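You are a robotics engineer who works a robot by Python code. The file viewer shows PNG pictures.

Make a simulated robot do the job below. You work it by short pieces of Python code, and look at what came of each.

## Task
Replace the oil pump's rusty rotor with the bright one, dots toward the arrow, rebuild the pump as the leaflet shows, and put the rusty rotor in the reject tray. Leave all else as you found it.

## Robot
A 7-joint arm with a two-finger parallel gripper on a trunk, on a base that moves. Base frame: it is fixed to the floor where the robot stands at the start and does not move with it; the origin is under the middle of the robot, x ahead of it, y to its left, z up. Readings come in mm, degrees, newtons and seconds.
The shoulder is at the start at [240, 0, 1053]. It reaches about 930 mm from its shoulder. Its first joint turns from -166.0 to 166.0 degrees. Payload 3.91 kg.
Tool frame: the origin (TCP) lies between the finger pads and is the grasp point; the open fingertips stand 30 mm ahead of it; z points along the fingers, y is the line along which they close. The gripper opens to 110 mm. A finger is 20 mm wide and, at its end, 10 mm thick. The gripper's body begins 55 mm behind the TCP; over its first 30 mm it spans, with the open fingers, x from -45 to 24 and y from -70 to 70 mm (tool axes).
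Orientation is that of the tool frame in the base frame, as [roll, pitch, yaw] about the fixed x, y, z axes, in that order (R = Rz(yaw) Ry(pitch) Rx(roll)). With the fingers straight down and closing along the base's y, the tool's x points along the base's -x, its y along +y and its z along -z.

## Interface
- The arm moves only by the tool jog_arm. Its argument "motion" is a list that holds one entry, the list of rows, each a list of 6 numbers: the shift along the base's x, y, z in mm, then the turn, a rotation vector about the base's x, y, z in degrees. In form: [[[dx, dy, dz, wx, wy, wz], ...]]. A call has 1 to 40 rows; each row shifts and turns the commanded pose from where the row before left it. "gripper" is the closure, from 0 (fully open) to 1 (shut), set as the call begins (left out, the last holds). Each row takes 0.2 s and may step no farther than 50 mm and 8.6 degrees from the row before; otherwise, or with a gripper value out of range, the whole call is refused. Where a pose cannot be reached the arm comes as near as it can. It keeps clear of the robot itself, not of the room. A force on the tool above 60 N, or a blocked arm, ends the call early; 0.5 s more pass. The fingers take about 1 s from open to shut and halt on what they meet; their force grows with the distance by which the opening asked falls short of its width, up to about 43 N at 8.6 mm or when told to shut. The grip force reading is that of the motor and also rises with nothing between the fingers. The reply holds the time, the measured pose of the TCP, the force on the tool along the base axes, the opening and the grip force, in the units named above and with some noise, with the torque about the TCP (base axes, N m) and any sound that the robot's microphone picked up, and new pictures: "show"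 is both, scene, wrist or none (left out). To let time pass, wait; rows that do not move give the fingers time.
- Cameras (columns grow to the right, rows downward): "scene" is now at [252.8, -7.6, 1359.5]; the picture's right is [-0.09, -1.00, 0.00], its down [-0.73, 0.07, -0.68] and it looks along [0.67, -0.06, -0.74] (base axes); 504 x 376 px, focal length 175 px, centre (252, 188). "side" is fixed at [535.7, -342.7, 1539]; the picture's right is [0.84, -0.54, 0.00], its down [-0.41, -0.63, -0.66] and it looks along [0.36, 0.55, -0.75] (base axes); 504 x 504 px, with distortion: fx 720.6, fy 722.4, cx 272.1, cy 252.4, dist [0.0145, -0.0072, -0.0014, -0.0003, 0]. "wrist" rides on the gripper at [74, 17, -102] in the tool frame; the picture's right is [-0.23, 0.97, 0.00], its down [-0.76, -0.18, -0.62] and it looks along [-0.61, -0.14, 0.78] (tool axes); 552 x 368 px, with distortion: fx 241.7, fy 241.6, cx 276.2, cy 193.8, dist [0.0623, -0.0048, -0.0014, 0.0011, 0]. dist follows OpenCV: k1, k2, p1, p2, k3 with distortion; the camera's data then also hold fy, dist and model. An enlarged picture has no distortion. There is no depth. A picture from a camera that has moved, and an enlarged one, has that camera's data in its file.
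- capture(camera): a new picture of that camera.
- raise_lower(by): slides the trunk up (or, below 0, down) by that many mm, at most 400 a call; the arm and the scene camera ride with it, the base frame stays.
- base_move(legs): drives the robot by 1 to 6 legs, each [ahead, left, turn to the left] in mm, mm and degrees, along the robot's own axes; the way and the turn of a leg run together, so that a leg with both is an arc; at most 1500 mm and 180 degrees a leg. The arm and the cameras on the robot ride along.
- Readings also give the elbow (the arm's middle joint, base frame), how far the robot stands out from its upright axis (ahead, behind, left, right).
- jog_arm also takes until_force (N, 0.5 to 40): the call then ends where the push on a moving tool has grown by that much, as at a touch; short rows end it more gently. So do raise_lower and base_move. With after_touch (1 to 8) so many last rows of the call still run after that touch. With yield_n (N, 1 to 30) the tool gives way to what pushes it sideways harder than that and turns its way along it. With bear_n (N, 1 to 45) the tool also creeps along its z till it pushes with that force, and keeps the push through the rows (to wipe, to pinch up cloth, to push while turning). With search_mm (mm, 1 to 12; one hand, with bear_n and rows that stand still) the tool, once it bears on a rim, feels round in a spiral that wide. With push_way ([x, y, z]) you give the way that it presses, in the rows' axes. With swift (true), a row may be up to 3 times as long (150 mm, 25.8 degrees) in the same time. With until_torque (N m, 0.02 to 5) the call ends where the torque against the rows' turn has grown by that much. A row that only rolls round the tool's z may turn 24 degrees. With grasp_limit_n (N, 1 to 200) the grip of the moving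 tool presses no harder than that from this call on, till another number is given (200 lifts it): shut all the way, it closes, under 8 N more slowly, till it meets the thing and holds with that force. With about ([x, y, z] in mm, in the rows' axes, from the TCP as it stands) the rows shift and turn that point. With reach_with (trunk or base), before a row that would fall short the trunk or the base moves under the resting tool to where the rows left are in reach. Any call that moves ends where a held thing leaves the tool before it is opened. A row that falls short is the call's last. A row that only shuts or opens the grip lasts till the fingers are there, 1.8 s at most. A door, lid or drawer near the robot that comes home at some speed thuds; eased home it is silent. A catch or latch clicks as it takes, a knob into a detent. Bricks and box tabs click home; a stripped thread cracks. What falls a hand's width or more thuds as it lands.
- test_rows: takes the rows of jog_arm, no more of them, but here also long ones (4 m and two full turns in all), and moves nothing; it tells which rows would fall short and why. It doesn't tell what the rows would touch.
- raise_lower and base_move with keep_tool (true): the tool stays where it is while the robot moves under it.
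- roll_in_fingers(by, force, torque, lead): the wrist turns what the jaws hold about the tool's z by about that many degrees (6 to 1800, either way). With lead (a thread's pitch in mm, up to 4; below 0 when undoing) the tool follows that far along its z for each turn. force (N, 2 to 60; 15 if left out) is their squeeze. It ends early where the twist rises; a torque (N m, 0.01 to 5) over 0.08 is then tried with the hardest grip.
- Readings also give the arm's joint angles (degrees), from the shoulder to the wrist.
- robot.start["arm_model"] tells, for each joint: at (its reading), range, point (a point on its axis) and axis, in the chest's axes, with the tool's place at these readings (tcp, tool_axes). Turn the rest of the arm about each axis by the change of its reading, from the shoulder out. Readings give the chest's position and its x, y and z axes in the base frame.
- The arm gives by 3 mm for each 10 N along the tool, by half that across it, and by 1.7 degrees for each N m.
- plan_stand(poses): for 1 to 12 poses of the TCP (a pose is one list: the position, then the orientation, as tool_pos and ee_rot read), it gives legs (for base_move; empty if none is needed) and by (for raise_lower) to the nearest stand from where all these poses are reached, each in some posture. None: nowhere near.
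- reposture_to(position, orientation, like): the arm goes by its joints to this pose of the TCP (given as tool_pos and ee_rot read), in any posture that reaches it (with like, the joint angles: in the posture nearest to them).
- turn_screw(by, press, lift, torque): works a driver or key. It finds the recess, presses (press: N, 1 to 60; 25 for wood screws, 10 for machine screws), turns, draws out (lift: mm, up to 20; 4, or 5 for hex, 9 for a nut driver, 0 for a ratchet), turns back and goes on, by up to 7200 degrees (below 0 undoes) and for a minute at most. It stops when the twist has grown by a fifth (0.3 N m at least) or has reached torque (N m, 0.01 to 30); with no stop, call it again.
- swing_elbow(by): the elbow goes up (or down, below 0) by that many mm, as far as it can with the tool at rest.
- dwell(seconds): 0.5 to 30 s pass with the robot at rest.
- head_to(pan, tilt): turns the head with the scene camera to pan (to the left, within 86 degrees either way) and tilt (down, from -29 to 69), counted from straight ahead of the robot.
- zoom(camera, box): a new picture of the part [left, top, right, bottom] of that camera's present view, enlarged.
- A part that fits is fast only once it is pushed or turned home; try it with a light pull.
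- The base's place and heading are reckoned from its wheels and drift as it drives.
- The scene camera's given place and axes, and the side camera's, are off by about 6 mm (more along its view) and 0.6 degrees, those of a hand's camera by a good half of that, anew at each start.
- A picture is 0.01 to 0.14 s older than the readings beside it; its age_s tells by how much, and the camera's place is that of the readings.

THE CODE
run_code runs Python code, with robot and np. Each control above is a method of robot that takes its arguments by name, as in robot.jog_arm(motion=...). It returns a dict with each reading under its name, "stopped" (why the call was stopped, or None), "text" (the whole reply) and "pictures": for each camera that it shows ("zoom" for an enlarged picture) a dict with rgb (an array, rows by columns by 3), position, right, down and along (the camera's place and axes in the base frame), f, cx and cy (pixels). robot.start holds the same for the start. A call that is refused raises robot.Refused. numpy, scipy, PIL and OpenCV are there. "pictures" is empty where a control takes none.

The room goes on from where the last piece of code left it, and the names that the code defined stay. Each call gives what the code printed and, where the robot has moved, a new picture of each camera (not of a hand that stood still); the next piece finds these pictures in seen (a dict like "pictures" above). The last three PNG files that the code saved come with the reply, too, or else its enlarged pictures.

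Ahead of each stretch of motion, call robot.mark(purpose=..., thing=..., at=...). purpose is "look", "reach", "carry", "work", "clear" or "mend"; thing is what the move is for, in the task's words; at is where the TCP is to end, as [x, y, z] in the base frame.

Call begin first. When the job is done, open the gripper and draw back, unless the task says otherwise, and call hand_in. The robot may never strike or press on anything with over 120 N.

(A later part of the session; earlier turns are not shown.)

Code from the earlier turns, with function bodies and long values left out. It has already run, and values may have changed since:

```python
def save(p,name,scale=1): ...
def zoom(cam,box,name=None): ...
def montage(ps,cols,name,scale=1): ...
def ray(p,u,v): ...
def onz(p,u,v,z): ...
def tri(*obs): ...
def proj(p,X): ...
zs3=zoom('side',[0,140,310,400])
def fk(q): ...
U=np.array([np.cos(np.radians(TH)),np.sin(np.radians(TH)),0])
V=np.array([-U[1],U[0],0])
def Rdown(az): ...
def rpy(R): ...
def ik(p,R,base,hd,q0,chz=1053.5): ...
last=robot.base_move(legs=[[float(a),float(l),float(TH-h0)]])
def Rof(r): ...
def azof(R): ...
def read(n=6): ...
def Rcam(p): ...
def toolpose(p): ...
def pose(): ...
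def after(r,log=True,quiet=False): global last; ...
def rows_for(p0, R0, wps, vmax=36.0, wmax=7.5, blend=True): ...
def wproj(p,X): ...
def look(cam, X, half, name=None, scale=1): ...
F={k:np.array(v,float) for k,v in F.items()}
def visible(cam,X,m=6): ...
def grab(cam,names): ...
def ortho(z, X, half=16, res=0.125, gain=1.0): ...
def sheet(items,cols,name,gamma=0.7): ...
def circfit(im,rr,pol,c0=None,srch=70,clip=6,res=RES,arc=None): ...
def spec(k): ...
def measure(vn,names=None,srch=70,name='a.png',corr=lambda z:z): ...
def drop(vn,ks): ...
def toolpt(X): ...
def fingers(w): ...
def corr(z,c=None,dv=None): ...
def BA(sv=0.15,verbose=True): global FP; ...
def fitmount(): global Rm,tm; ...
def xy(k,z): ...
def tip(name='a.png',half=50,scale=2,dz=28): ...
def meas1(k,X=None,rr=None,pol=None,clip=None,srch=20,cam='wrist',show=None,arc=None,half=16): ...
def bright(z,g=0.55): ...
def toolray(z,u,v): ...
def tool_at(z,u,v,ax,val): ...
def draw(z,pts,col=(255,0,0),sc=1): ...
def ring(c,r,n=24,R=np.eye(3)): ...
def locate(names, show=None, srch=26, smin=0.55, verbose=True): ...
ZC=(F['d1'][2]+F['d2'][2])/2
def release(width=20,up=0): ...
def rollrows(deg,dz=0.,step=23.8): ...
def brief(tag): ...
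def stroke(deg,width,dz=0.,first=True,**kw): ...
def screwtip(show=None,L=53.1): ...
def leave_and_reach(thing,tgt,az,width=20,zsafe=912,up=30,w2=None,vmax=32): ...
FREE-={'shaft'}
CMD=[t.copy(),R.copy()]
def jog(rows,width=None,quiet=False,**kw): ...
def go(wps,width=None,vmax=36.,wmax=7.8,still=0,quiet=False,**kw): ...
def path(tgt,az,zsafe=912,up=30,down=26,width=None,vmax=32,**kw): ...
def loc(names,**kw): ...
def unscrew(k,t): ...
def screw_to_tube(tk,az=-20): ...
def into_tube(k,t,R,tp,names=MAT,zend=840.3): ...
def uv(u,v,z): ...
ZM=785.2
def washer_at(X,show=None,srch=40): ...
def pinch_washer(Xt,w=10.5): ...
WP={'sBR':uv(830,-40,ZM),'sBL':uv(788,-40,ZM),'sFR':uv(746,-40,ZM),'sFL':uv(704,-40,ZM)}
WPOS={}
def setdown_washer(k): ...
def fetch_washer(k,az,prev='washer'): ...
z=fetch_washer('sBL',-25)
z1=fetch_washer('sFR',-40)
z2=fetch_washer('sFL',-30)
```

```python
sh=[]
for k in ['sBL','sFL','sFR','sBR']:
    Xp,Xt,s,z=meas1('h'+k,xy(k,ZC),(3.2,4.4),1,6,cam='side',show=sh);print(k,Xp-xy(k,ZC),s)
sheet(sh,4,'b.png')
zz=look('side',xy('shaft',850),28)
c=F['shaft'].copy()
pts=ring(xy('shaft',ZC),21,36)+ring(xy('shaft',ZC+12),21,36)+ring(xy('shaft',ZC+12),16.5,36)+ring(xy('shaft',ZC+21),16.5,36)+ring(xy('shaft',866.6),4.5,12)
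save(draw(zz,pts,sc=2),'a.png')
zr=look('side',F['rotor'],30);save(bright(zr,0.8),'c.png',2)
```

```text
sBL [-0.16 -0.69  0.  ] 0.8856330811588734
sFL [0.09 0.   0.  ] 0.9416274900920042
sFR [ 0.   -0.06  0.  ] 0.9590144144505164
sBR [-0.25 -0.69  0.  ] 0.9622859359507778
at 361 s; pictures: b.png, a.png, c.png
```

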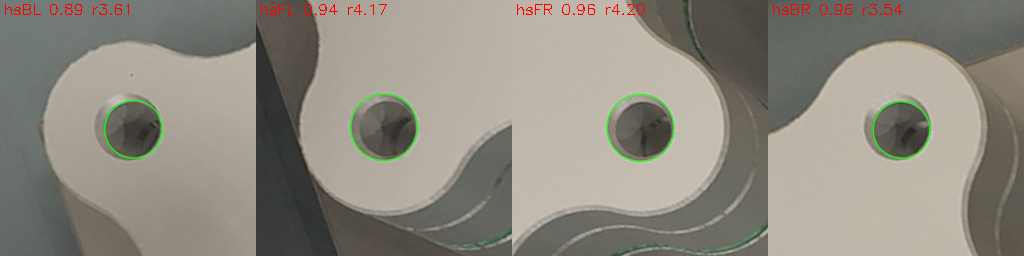

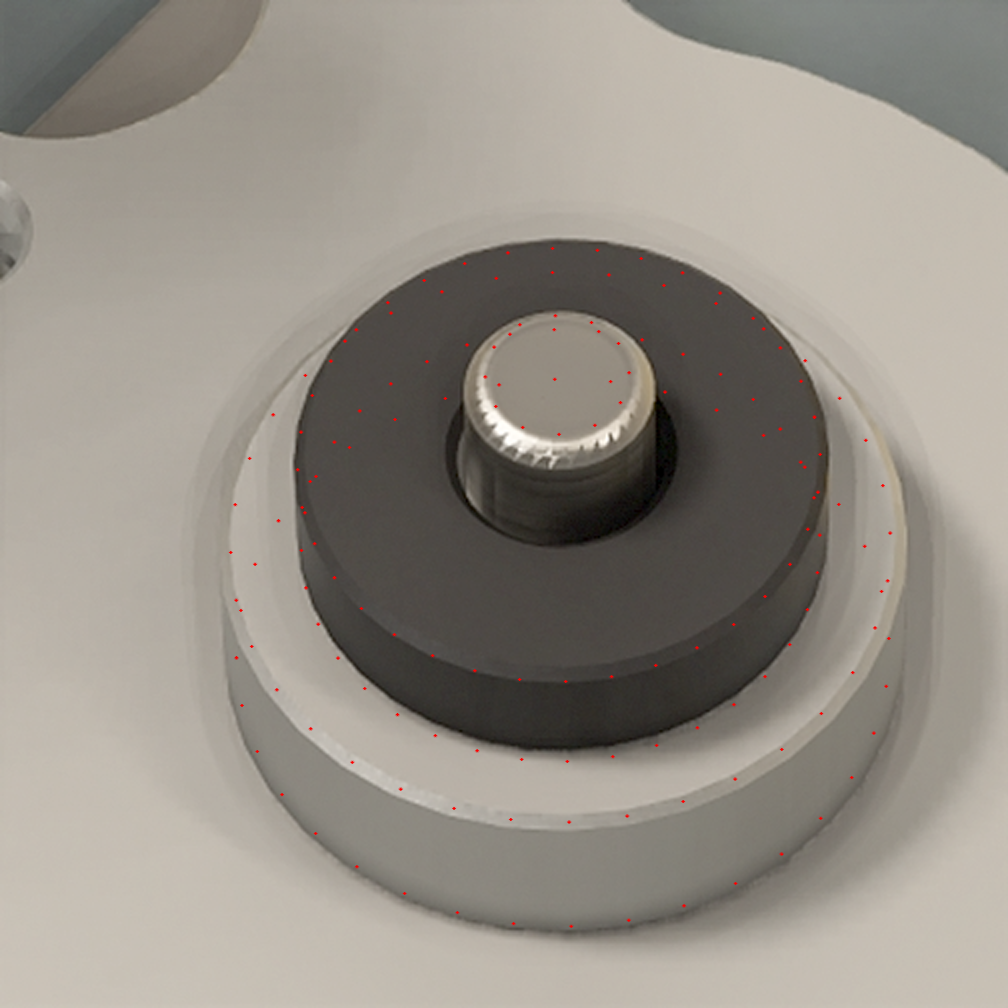

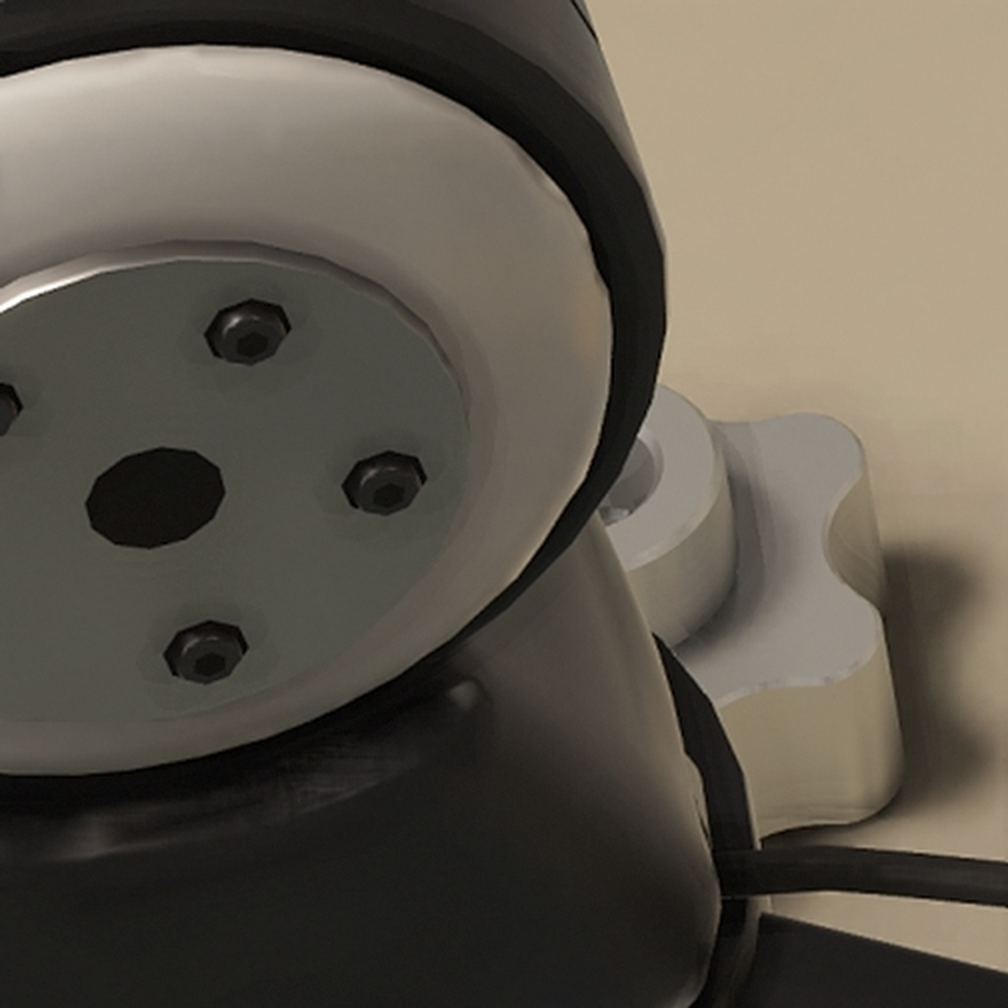

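```python
REFSEAL=zz
for k in ['sBL','sFL','sFR','sBR']: F['h'+k[1:]]=xy(k,ZC)
_spec=spec
def spec(k):
    if k in('hBL','hFL','hFR','hBR'): return (4.1,4.3),1,3
    return _spec(k)
FREE|={'hBL','hFL','hFR','hBR'}
PUMP=['hBL','hFL','hFR','hBR','cap','d1','d2','matFL','mFR','p1']
leave_and_reach(('washer','shaft seal'),xy('shaft',884),-38,width=24,w2=48,zsafe=915,up=25)
sh=[]
t,R=loc(PUMP,show=sh);sheet(sh,7,'b.png')
print(R.T@(xy('shaft',857.5)-t))
save(bright(tip(None,80),0.7),'a.png',1.6)
```

```text
t 364.0 pos [777.05  63.33 884.85] az -38.0 z [-0.01  0.   -1.  ] F [0.3, 0.3, -0.3] T [0.02, -0.01, -0.01] w 48.3 g 0.0 q7 3.5 stop: None
   > joints allow a turn about the tool's z of: [170.0, -130.0]
locate [779.46  63.02 884.3 ] d [ 2.42 -0.31 -0.55] [ 0.02 -0.04  0.14] {'hFL': 0.08, 'hFR': 0.08, 'hBR': 0.06, 'd1': 0.08}
   cmd-true [-0.29  1.02 -0.3 ] [-0.06 -0.38 -0.16]
[-0.7  -0.72 26.8 ]
at 364 s; pictures: scene, wrist, side, b.png, a.png
```

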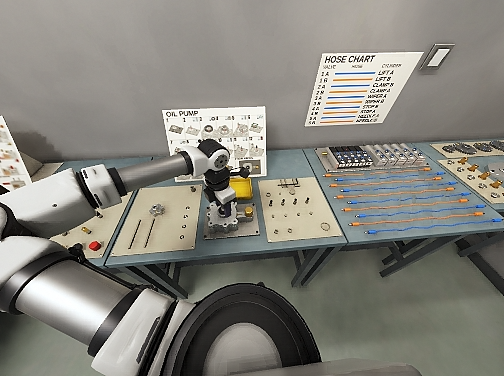

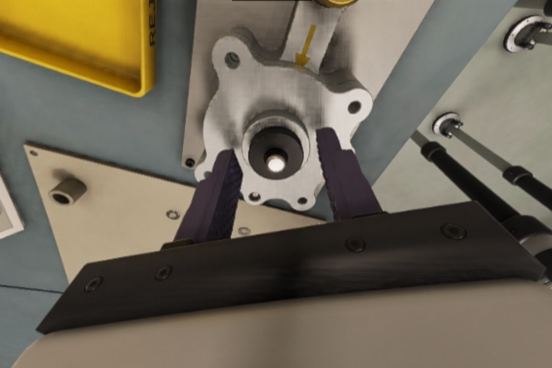

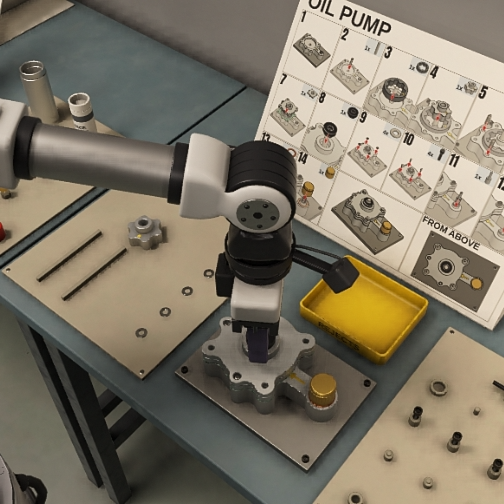

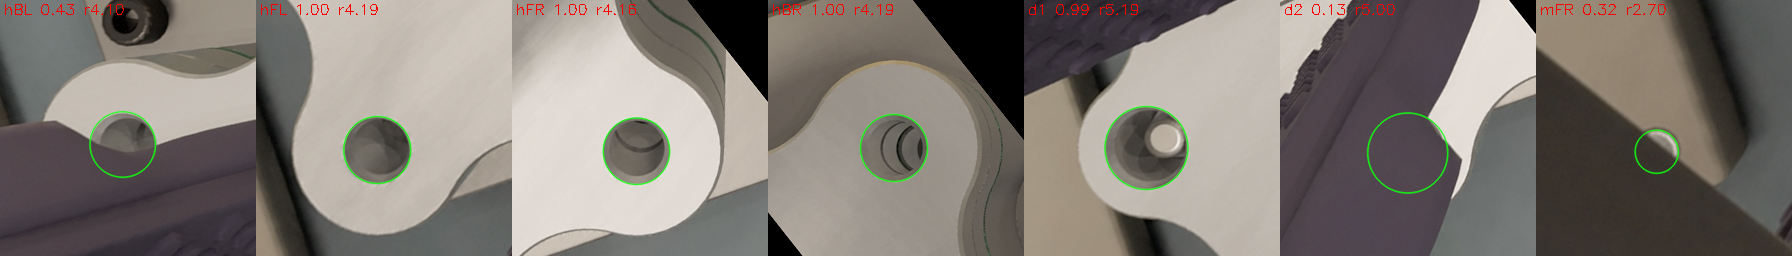

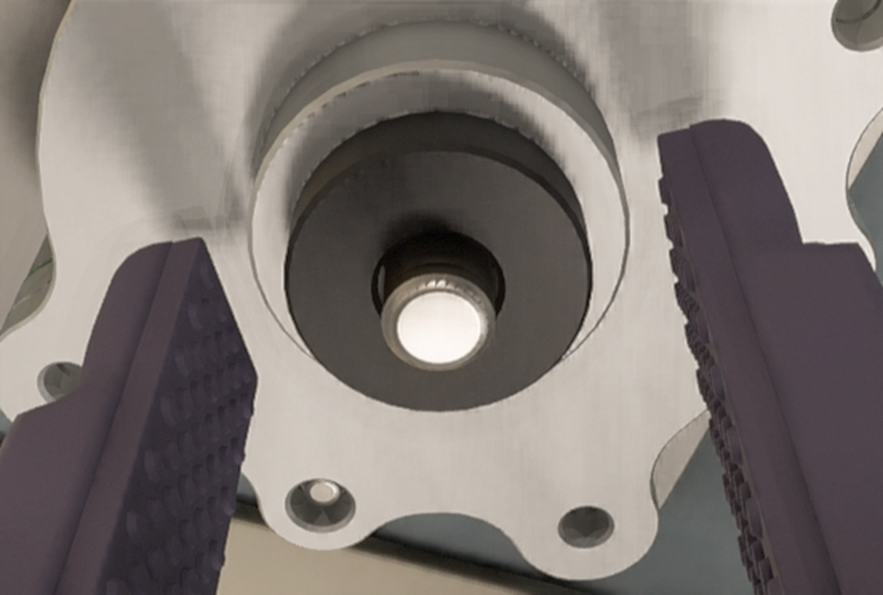

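```python
robot.mark(purpose='work',thing='shaft seal',at=xy('shaft',885).tolist())
jog([xy('shaft',880.7)-t],quiet=True)
jog([[0,0,0],[0,0,0]],width=25)
sh=[];tS,RS=loc(PUMP,show=sh)
ZSEAL0=tip(None,80)
jog([[0,0,1]]*4+[[0,0,0]]*2,until_force=25)
ZSEAL1=tip(None,80)
montage([bright(ZSEAL0,0.7),bright(ZSEAL1,0.7)],2,'a.png',1.5)
save(bright(look('side',xy('shaft',840),50),0.7),'b.png',1.6)
```

```text
t 365.9 pos [778.39  64.06 881.49] az -38.0 z [-0.01 -0.   -1.  ] F [-0.1, 0.2, 0.7] T [0.0, 0.02, -0.02] w 32.9 g 42.7 q7 3.7 stop: None
   > mean force: [0.24, 0.17, 0.27]
   > joints allow a turn about the tool's z of: [170.0, -140.0]
locate [779.43  64.17 881.06] d [ 1.04  0.11 -0.43] [ 0.01  0.01 -0.  ] {'hBL': 0.28, 'hFL': 0.04, 'hFR': 0.12, 'hBR': 0.01, 'd1': 0.2, 'd2': 0.06}
   cmd-true [-0.26 -0.13 -0.36] [ 0.04 -0.34 -0.03]
t 367.3 pos [779.22  64.67 882.69] az -37.9 z [-0.01 -0.   -1.  ] F [-0.1, -0.4, -3.7] T [-0.03, 0.02, 0.01] w 32.9 g 42.3 q7 3.8 stop: None
   > mean force: [-0.06, 0.25, -2.52]
   > joints allow a turn about the tool's z of: [170.0, -130.0]
at 367 s; pictures: scene, wrist, side, a.png, b.png
```

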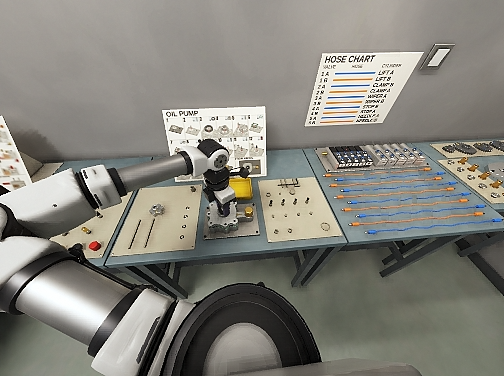

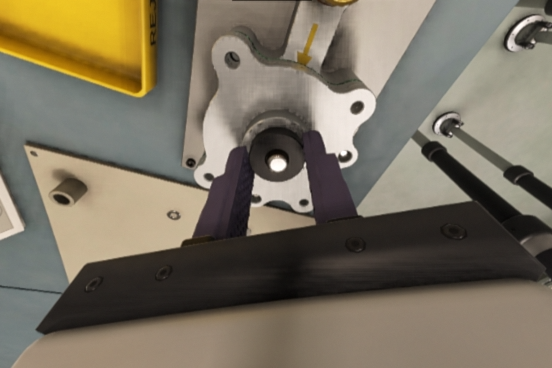

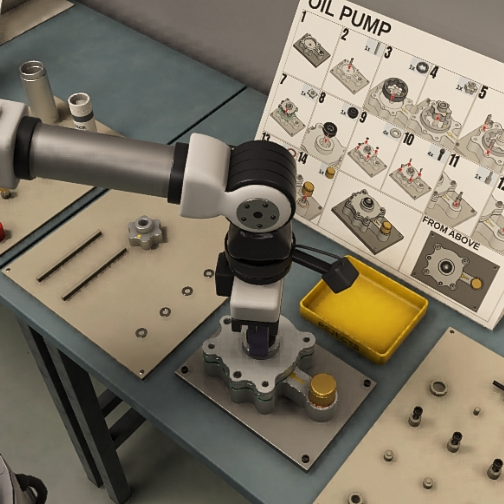

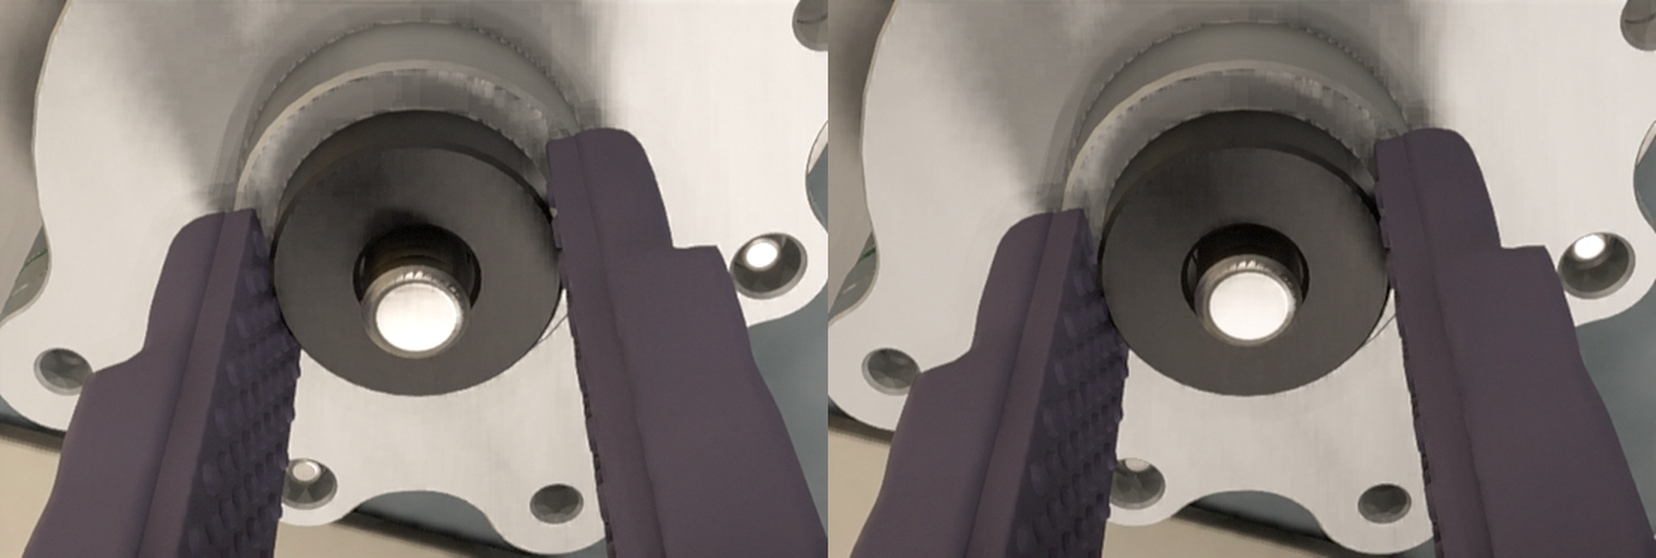

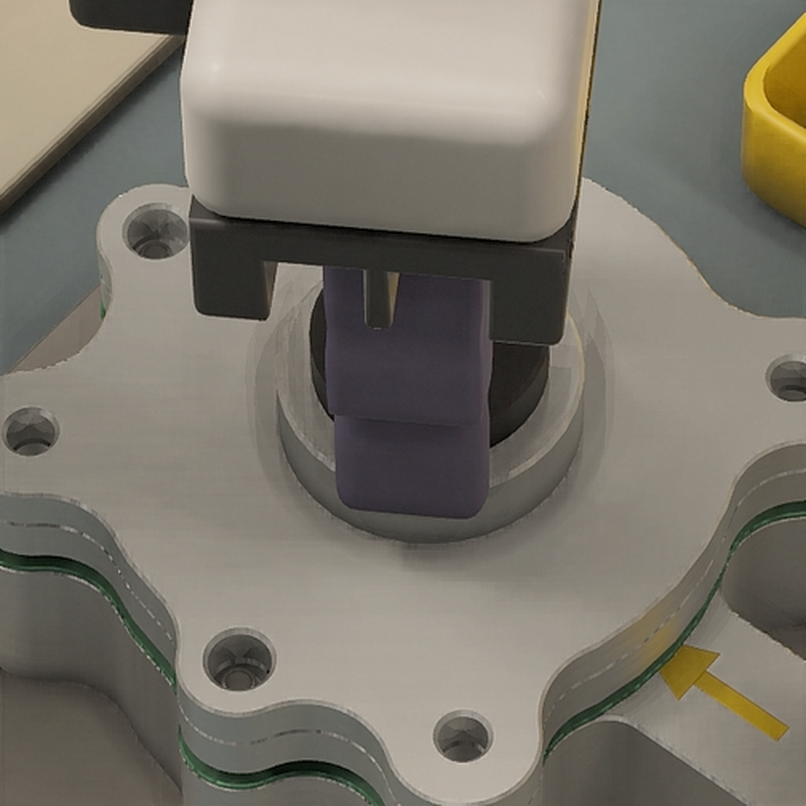

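```python
robot.mark(purpose='reach',thing='pump cover',at=xy('shaft',868).tolist())
jog([[0,0,-1.5],[0,0,-1.5],[0,0,-1.0]],quiet=True);brief('down')
jog([[0,0,0],[0,0,-3],[0,0,-6],[0,0,-3.6]],width=54,quiet=True);brief('open')
t,R=loc(PUMP)
print(R.T@(xy('shaft',848)-t))
save(bright(tip(None,110),0.7),'a.png',1.6)
```

```text
down t 368.0 F [-0.3, -0.5, -0.4] T [-0.01, 0.03, -0.03] w 32.9 q7 3.7 elb [468.5, 234.9, 1149.4] z 881.6 
open t 369.7 F [0.4, 0.5, 0.6] T [0.03, 0.02, -0.03] w 53.9 q7 3.2 elb [471.4, 240.8, 1143.1] z 868.7 
locate [779.57  63.93 867.68] d [-0.12 -1.38 -0.98] [-0.01 -0.02  0.01] {'hFL': 0.06, 'hFR': 0.03, 'hBR': 0.02, 'd1': 0.04}
   cmd-true [-0.15  0.24  0.77] [-0.02 -0.42 -0.04]
[-0.27  0.08 19.69]
at 370 s; pictures: scene, wrist, side, a.png
```

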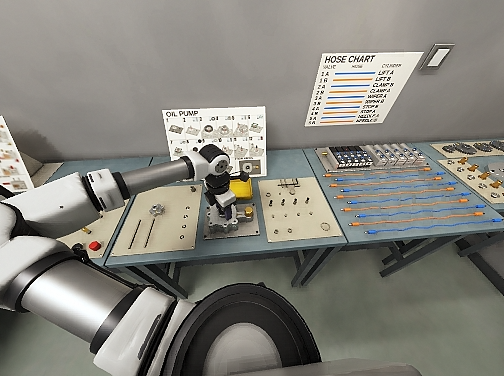

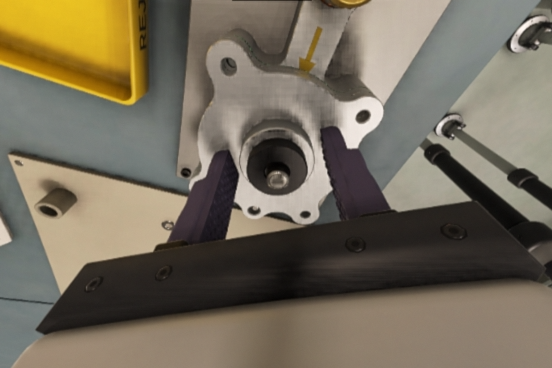

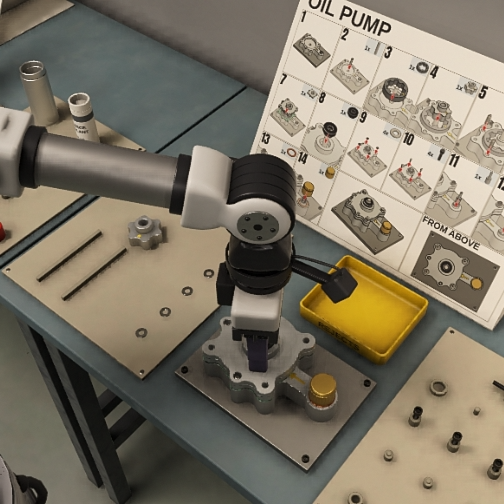

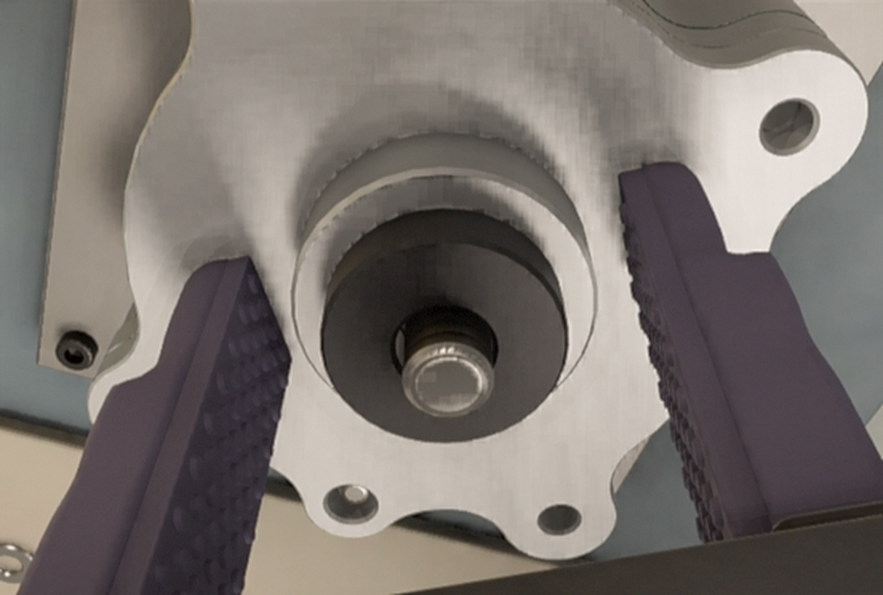

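```python
jog([[0,0,0],[0,0,0]],width=0)
tC,RC=loc(PUMP);RCcmd=CMD[1].copy()
ZCOV0=tip(None,130)
robot.mark(purpose='carry',thing='pump cover',at=uv(736,102,836).tolist())
jog([[0,0,2]]*3+[[0,0,4]]*2+[[0,0,5]]*9,until_force=14)
save(bright(tip(None,130),0.7),'a.png',1.6)
save(bright(look('scene',xy('shaft',850),30),0.8),'b.png',1.8)
```

```text
t 371.3 pos [780.61  65.26 867.15] az -38.0 z [ 0.  0. -1.] F [-0.5, 0.7, 0.0] T [-0.03, 0.02, 0.01] w 43.6 g 43.0 q7 3.0 stop: None
   > mean force: [-0.18, -0.12, 0.21]
   > joints allow a turn about the tool's z of: [170.0, -170.0]
locate [779.44  64.03 867.76] d [-1.17 -1.23  0.61] [0.04 0.   0.03] {'hFL': 0.04, 'hFR': 0.07, 'hBR': 0.05, 'd1': 0.1}
   cmd-true [ 0.14 -0.1  -0.07] [-0.04  0.02 -0.07]
t 375.1 pos [780.72  65.81 925.08] az -38.0 z [ 0.  0. -1.] F [-0.3, -0.3, -3.4] T [-0.01, 0.01, 0.0] w 43.6 g 42.5 q7 5.3 stop: None
   > joints allow a turn about the tool's z of: [170.0, -70.0]
at 375 s; pictures: scene, wrist, side, a.png, b.png
```

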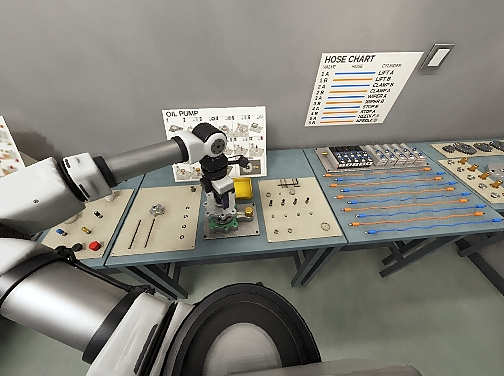

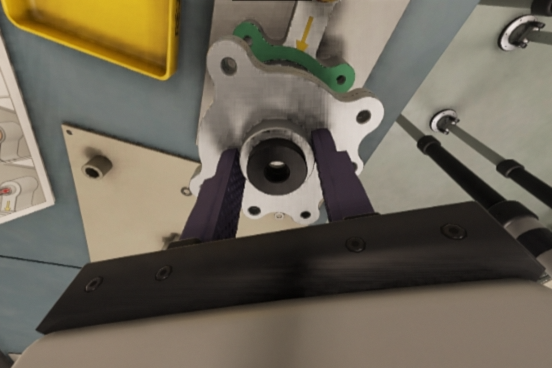

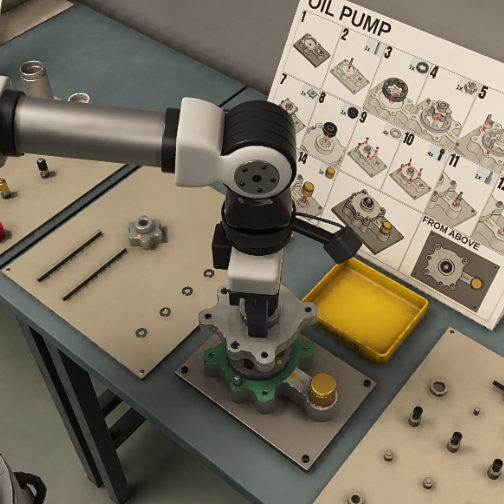

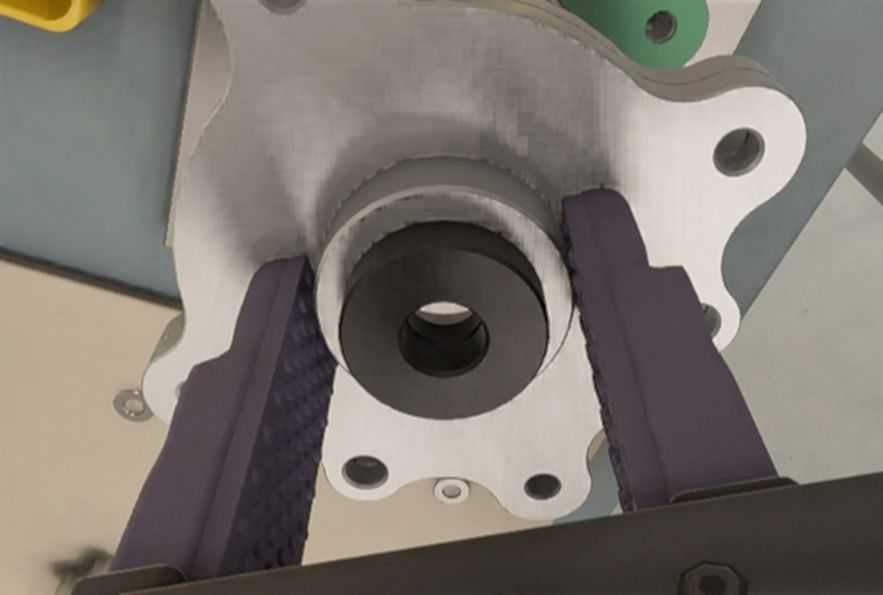

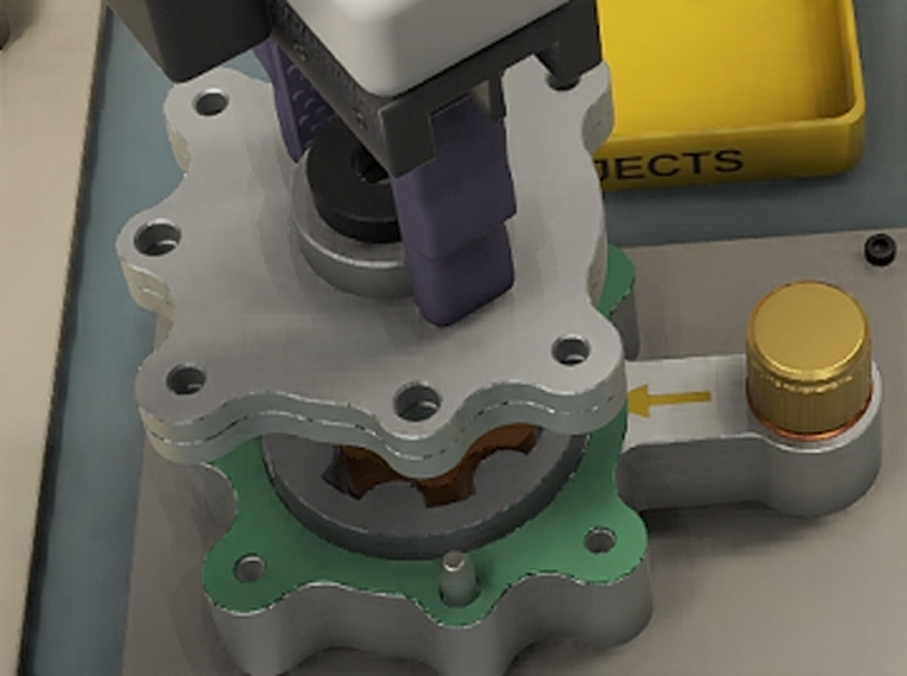

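```python
zs3['cam']='side'
rl=np.array([onz(corr(zs3),u/2,v/2,791) for u,v in [(122,530),(324,378),(204,591),(405,432)]])
print(rl@U,rl@V)
RAIL=rl.mean(0);print(RAIL)
zr=look('side',F['rotor'],30);save(bright(zr,0.8),'c.png',2)
print('rotor uv',F['rotor']@U,F['rotor']@V)
tgt=RAIL-4*U;tgt[2]=791+13+31.8+8
path(tgt,-38,zsafe=925,up=0,down=35,vmax=28)
save(bright(tip(None,200),0.7),'a.png',1.6)
```

```text
[676.29 785.44 676.89 786.05] [126.84 126.5   76.5   76.55]
[659.42 331.81 791.  ]
rotor uv 822.0808468907663 73.13981283515439
t 378.5 pos [655.95 331.2  843.74] az -37.9 z [ 0. -0. -1.] F [-0.3, -0.3, -3.7] T [0.01, -0.02, -0.01] w 43.6 g 42.6 q7 49.5 stop: None
   > joints allow a turn about the tool's z of: [120.0, -220.0]
at 379 s; pictures: scene, wrist, side, c.png, a.png
```

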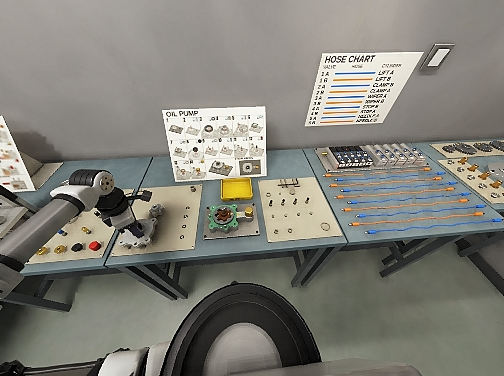

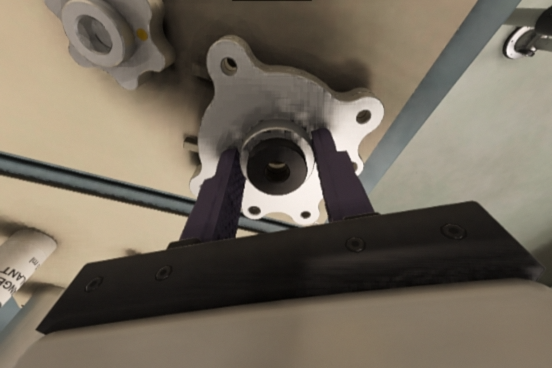

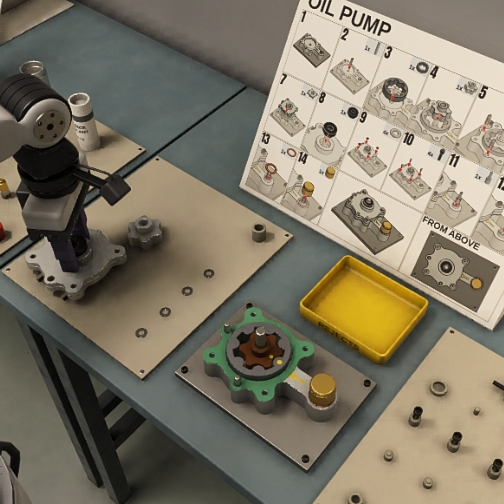

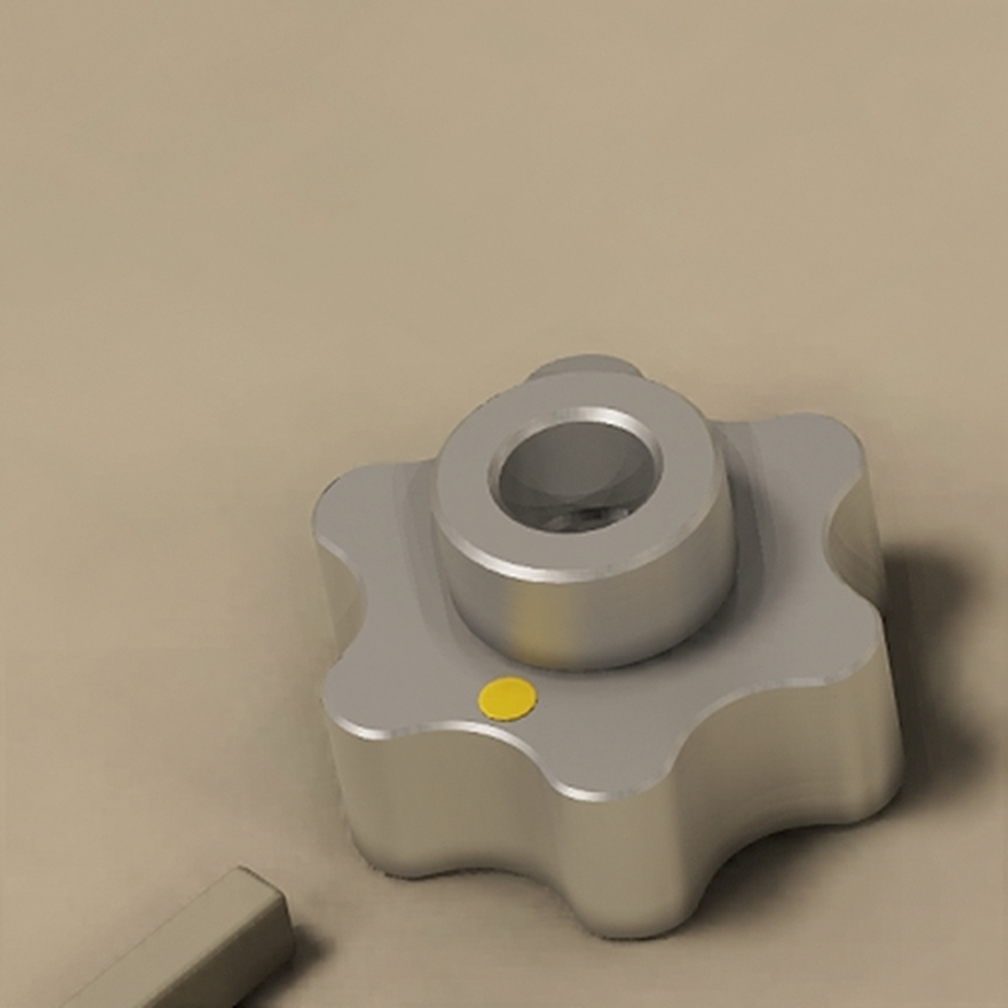

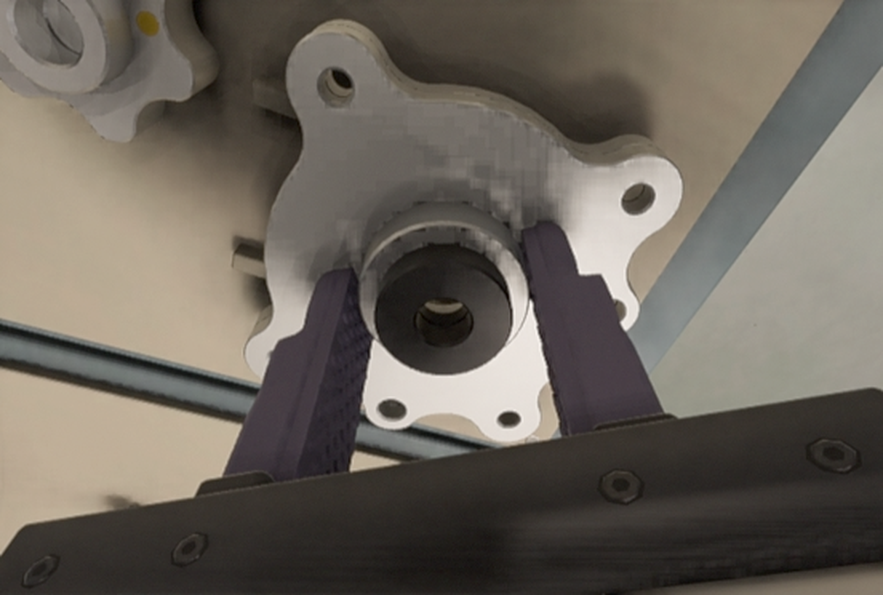

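```python
jog([[0,0,-3],[0,0,-2]]+[[0,0,-1.5]]*8,until_force=5)
COVPOSE=pose()
def topview(cam,X,half=55,res=0.11,halfpx=None):
    p=robot.capture(camera=cam)['pictures'][cam]
    d=np.linalg.norm(X-p['position'])
    z=look(cam,X,halfpx or half*1.05*p['f']/d*(1 if cam=='side' else 1.35))
    return ortho(corr(z),X,half,res),z
im,ZP0=topview('side',xy('shaft',828),50,0.1)
save({'rgb':255*(im/255.)**0.7},'a.png')
save(bright(ZP0,0.7),'b.png',2)
save(bright(look('scene',xy('shaft',828),21),0.7),'c.png',2)
```

```text
t 379.8 pos [656.26 331.09 840.84] az -38.0 z [ 0.  0. -1.] F [-0.9, -0.4, -2.7] T [0.0, -0.02, -0.02] w 43.6 g 42.7 q7 49.5 stop: stopped in row 4: the force on the tool changed by as much as was asked; the commanded pose now lies on the row's line, as far along as the tool got
   > joints allow a turn about the tool's z of: [120.0, -220.0]
   > stopped in row 4: the force on the tool changed by as much as was asked; the commanded pose now lies on the row's line, as far along as the tool got
at 380 s; pictures: scene, wrist, side, a.png, b.png, c.png
```

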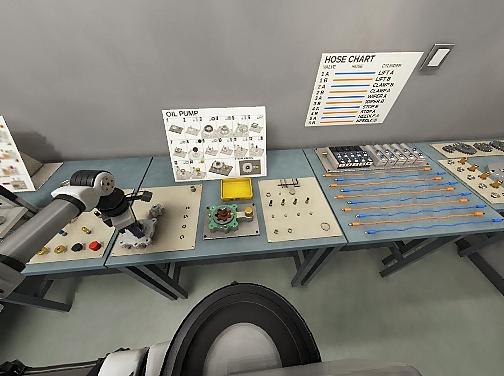

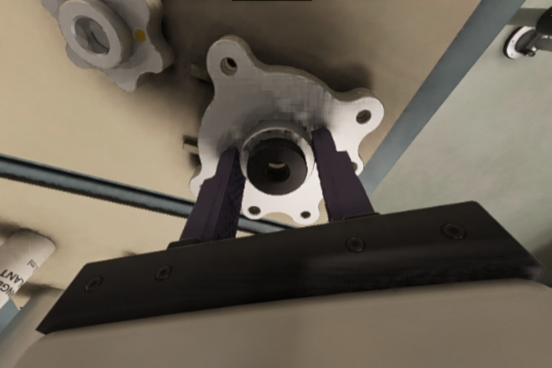

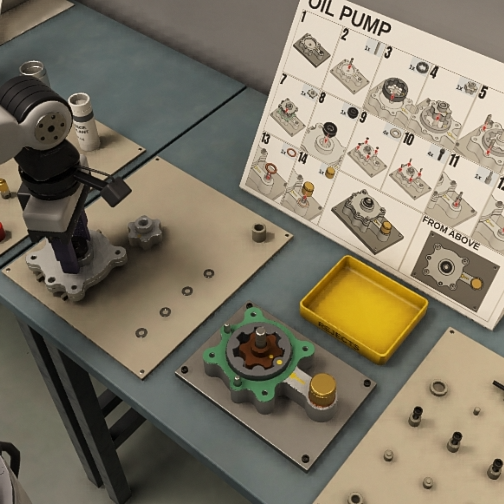

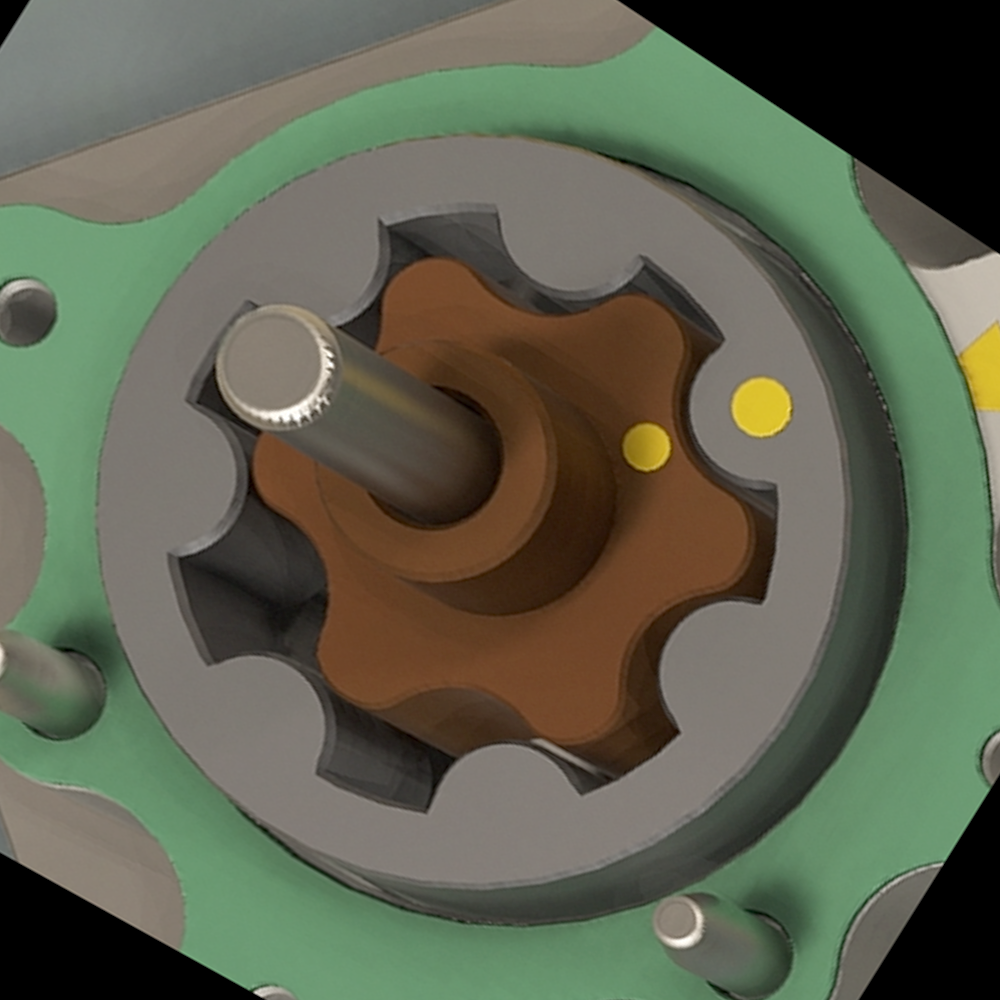

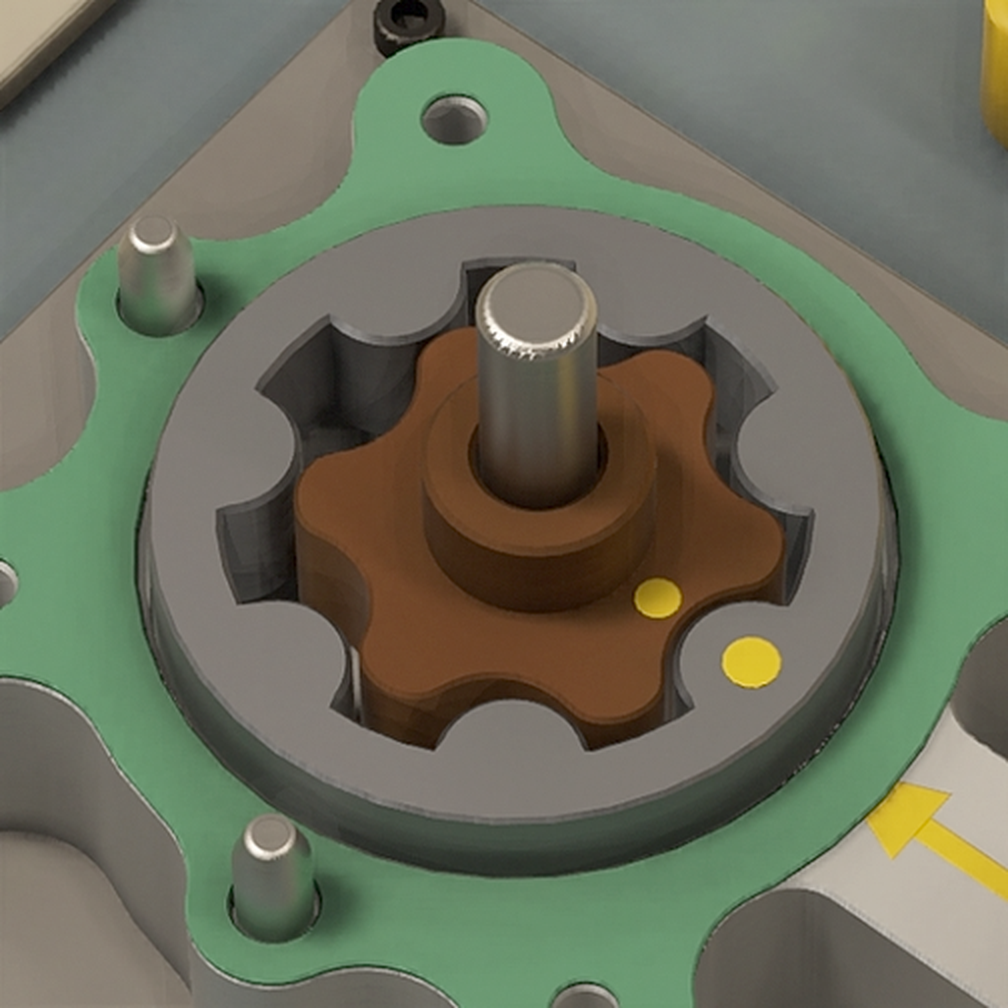

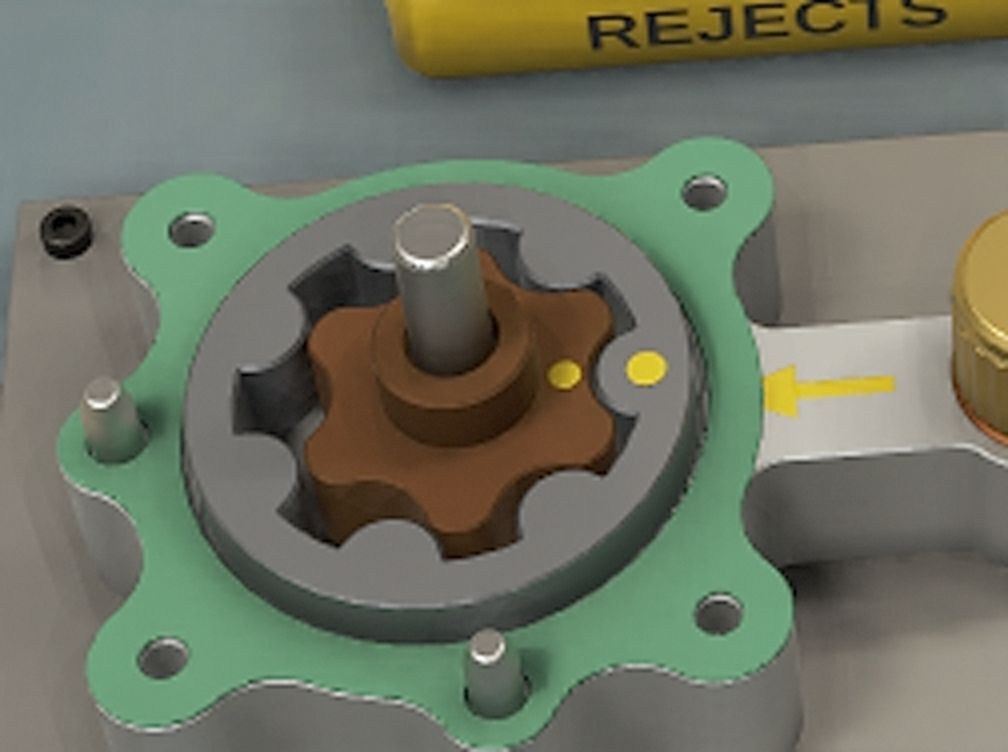

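```python
def z_on_axis(z,u,v,c):
    o,d=ray(corr(z),u,v);s=(np.array(c[:2])-o[:2])@d[:2]/(d[:2]@d[:2]);X=o+s*d;return X
print('gasket hole BL',z_on_axis(ZP0,454/2,118/2,F['sBL']))
print('hub top',z_on_axis(ZP0,539/2,452/2,F['shaft']),'hub base',z_on_axis(ZP0,542/2,513/2,F['shaft']))
print('dowel tops',z_on_axis(ZP0,152/2,232/2,F['d1']),z_on_axis(ZP0,270/2,834/2,F['d2']))
zcs=look('scene',xy('shaft',828),21)
for n,a_,b_ in [('dot in',(657,597),(564,374)),('dot out',(751,661),(646,368)),('shaft',(535,304),(433,232)),('d1',(152,232),(103,393)),('d2',(270,834),(487,644))]:
    X,e=tri((corr(ZP0),a_[0]/2,a_[1]/2),(corr(zcs),b_[0]/2,b_[1]/2));print(n,X,e,X@U,X@V)
a=look('side',RAIL,55);b=look('scene',RAIL,22);c=look('wrist',RAIL+50*U,90)
montage([bright(a,0.7),bright(b,0.7),bright(c,0.7)],2,'a.png',1.6)
```

```text
gasket hole BL [800.91 117.14 819.95]
hub top [779.36  63.93 840.11] hub base [779.51  63.84 828.99]
dowel tops [761.98 113.3  832.49] [735.76  43.75 832.87]
dot in [784.48  49.56 828.11] [0.07, 0.07] 758.5945736240031 -205.8979617074336
dot out [788.46  38.01 828.14] [0.05, 0.05] 758.6442131199152 -218.11251038063236
shaft [779.    63.51 867.04] [0.04, 0.04] 757.905077086927 -190.92126344112873
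d1 [761.74 112.8  833.31] [0.03, 0.03] 757.4529688871562 -138.70507143608864
d2 [735.84  43.83 832.94] [0.13, 0.13] 710.707236884525 -195.64262861873402
at 380 s; pictures: a.png
```

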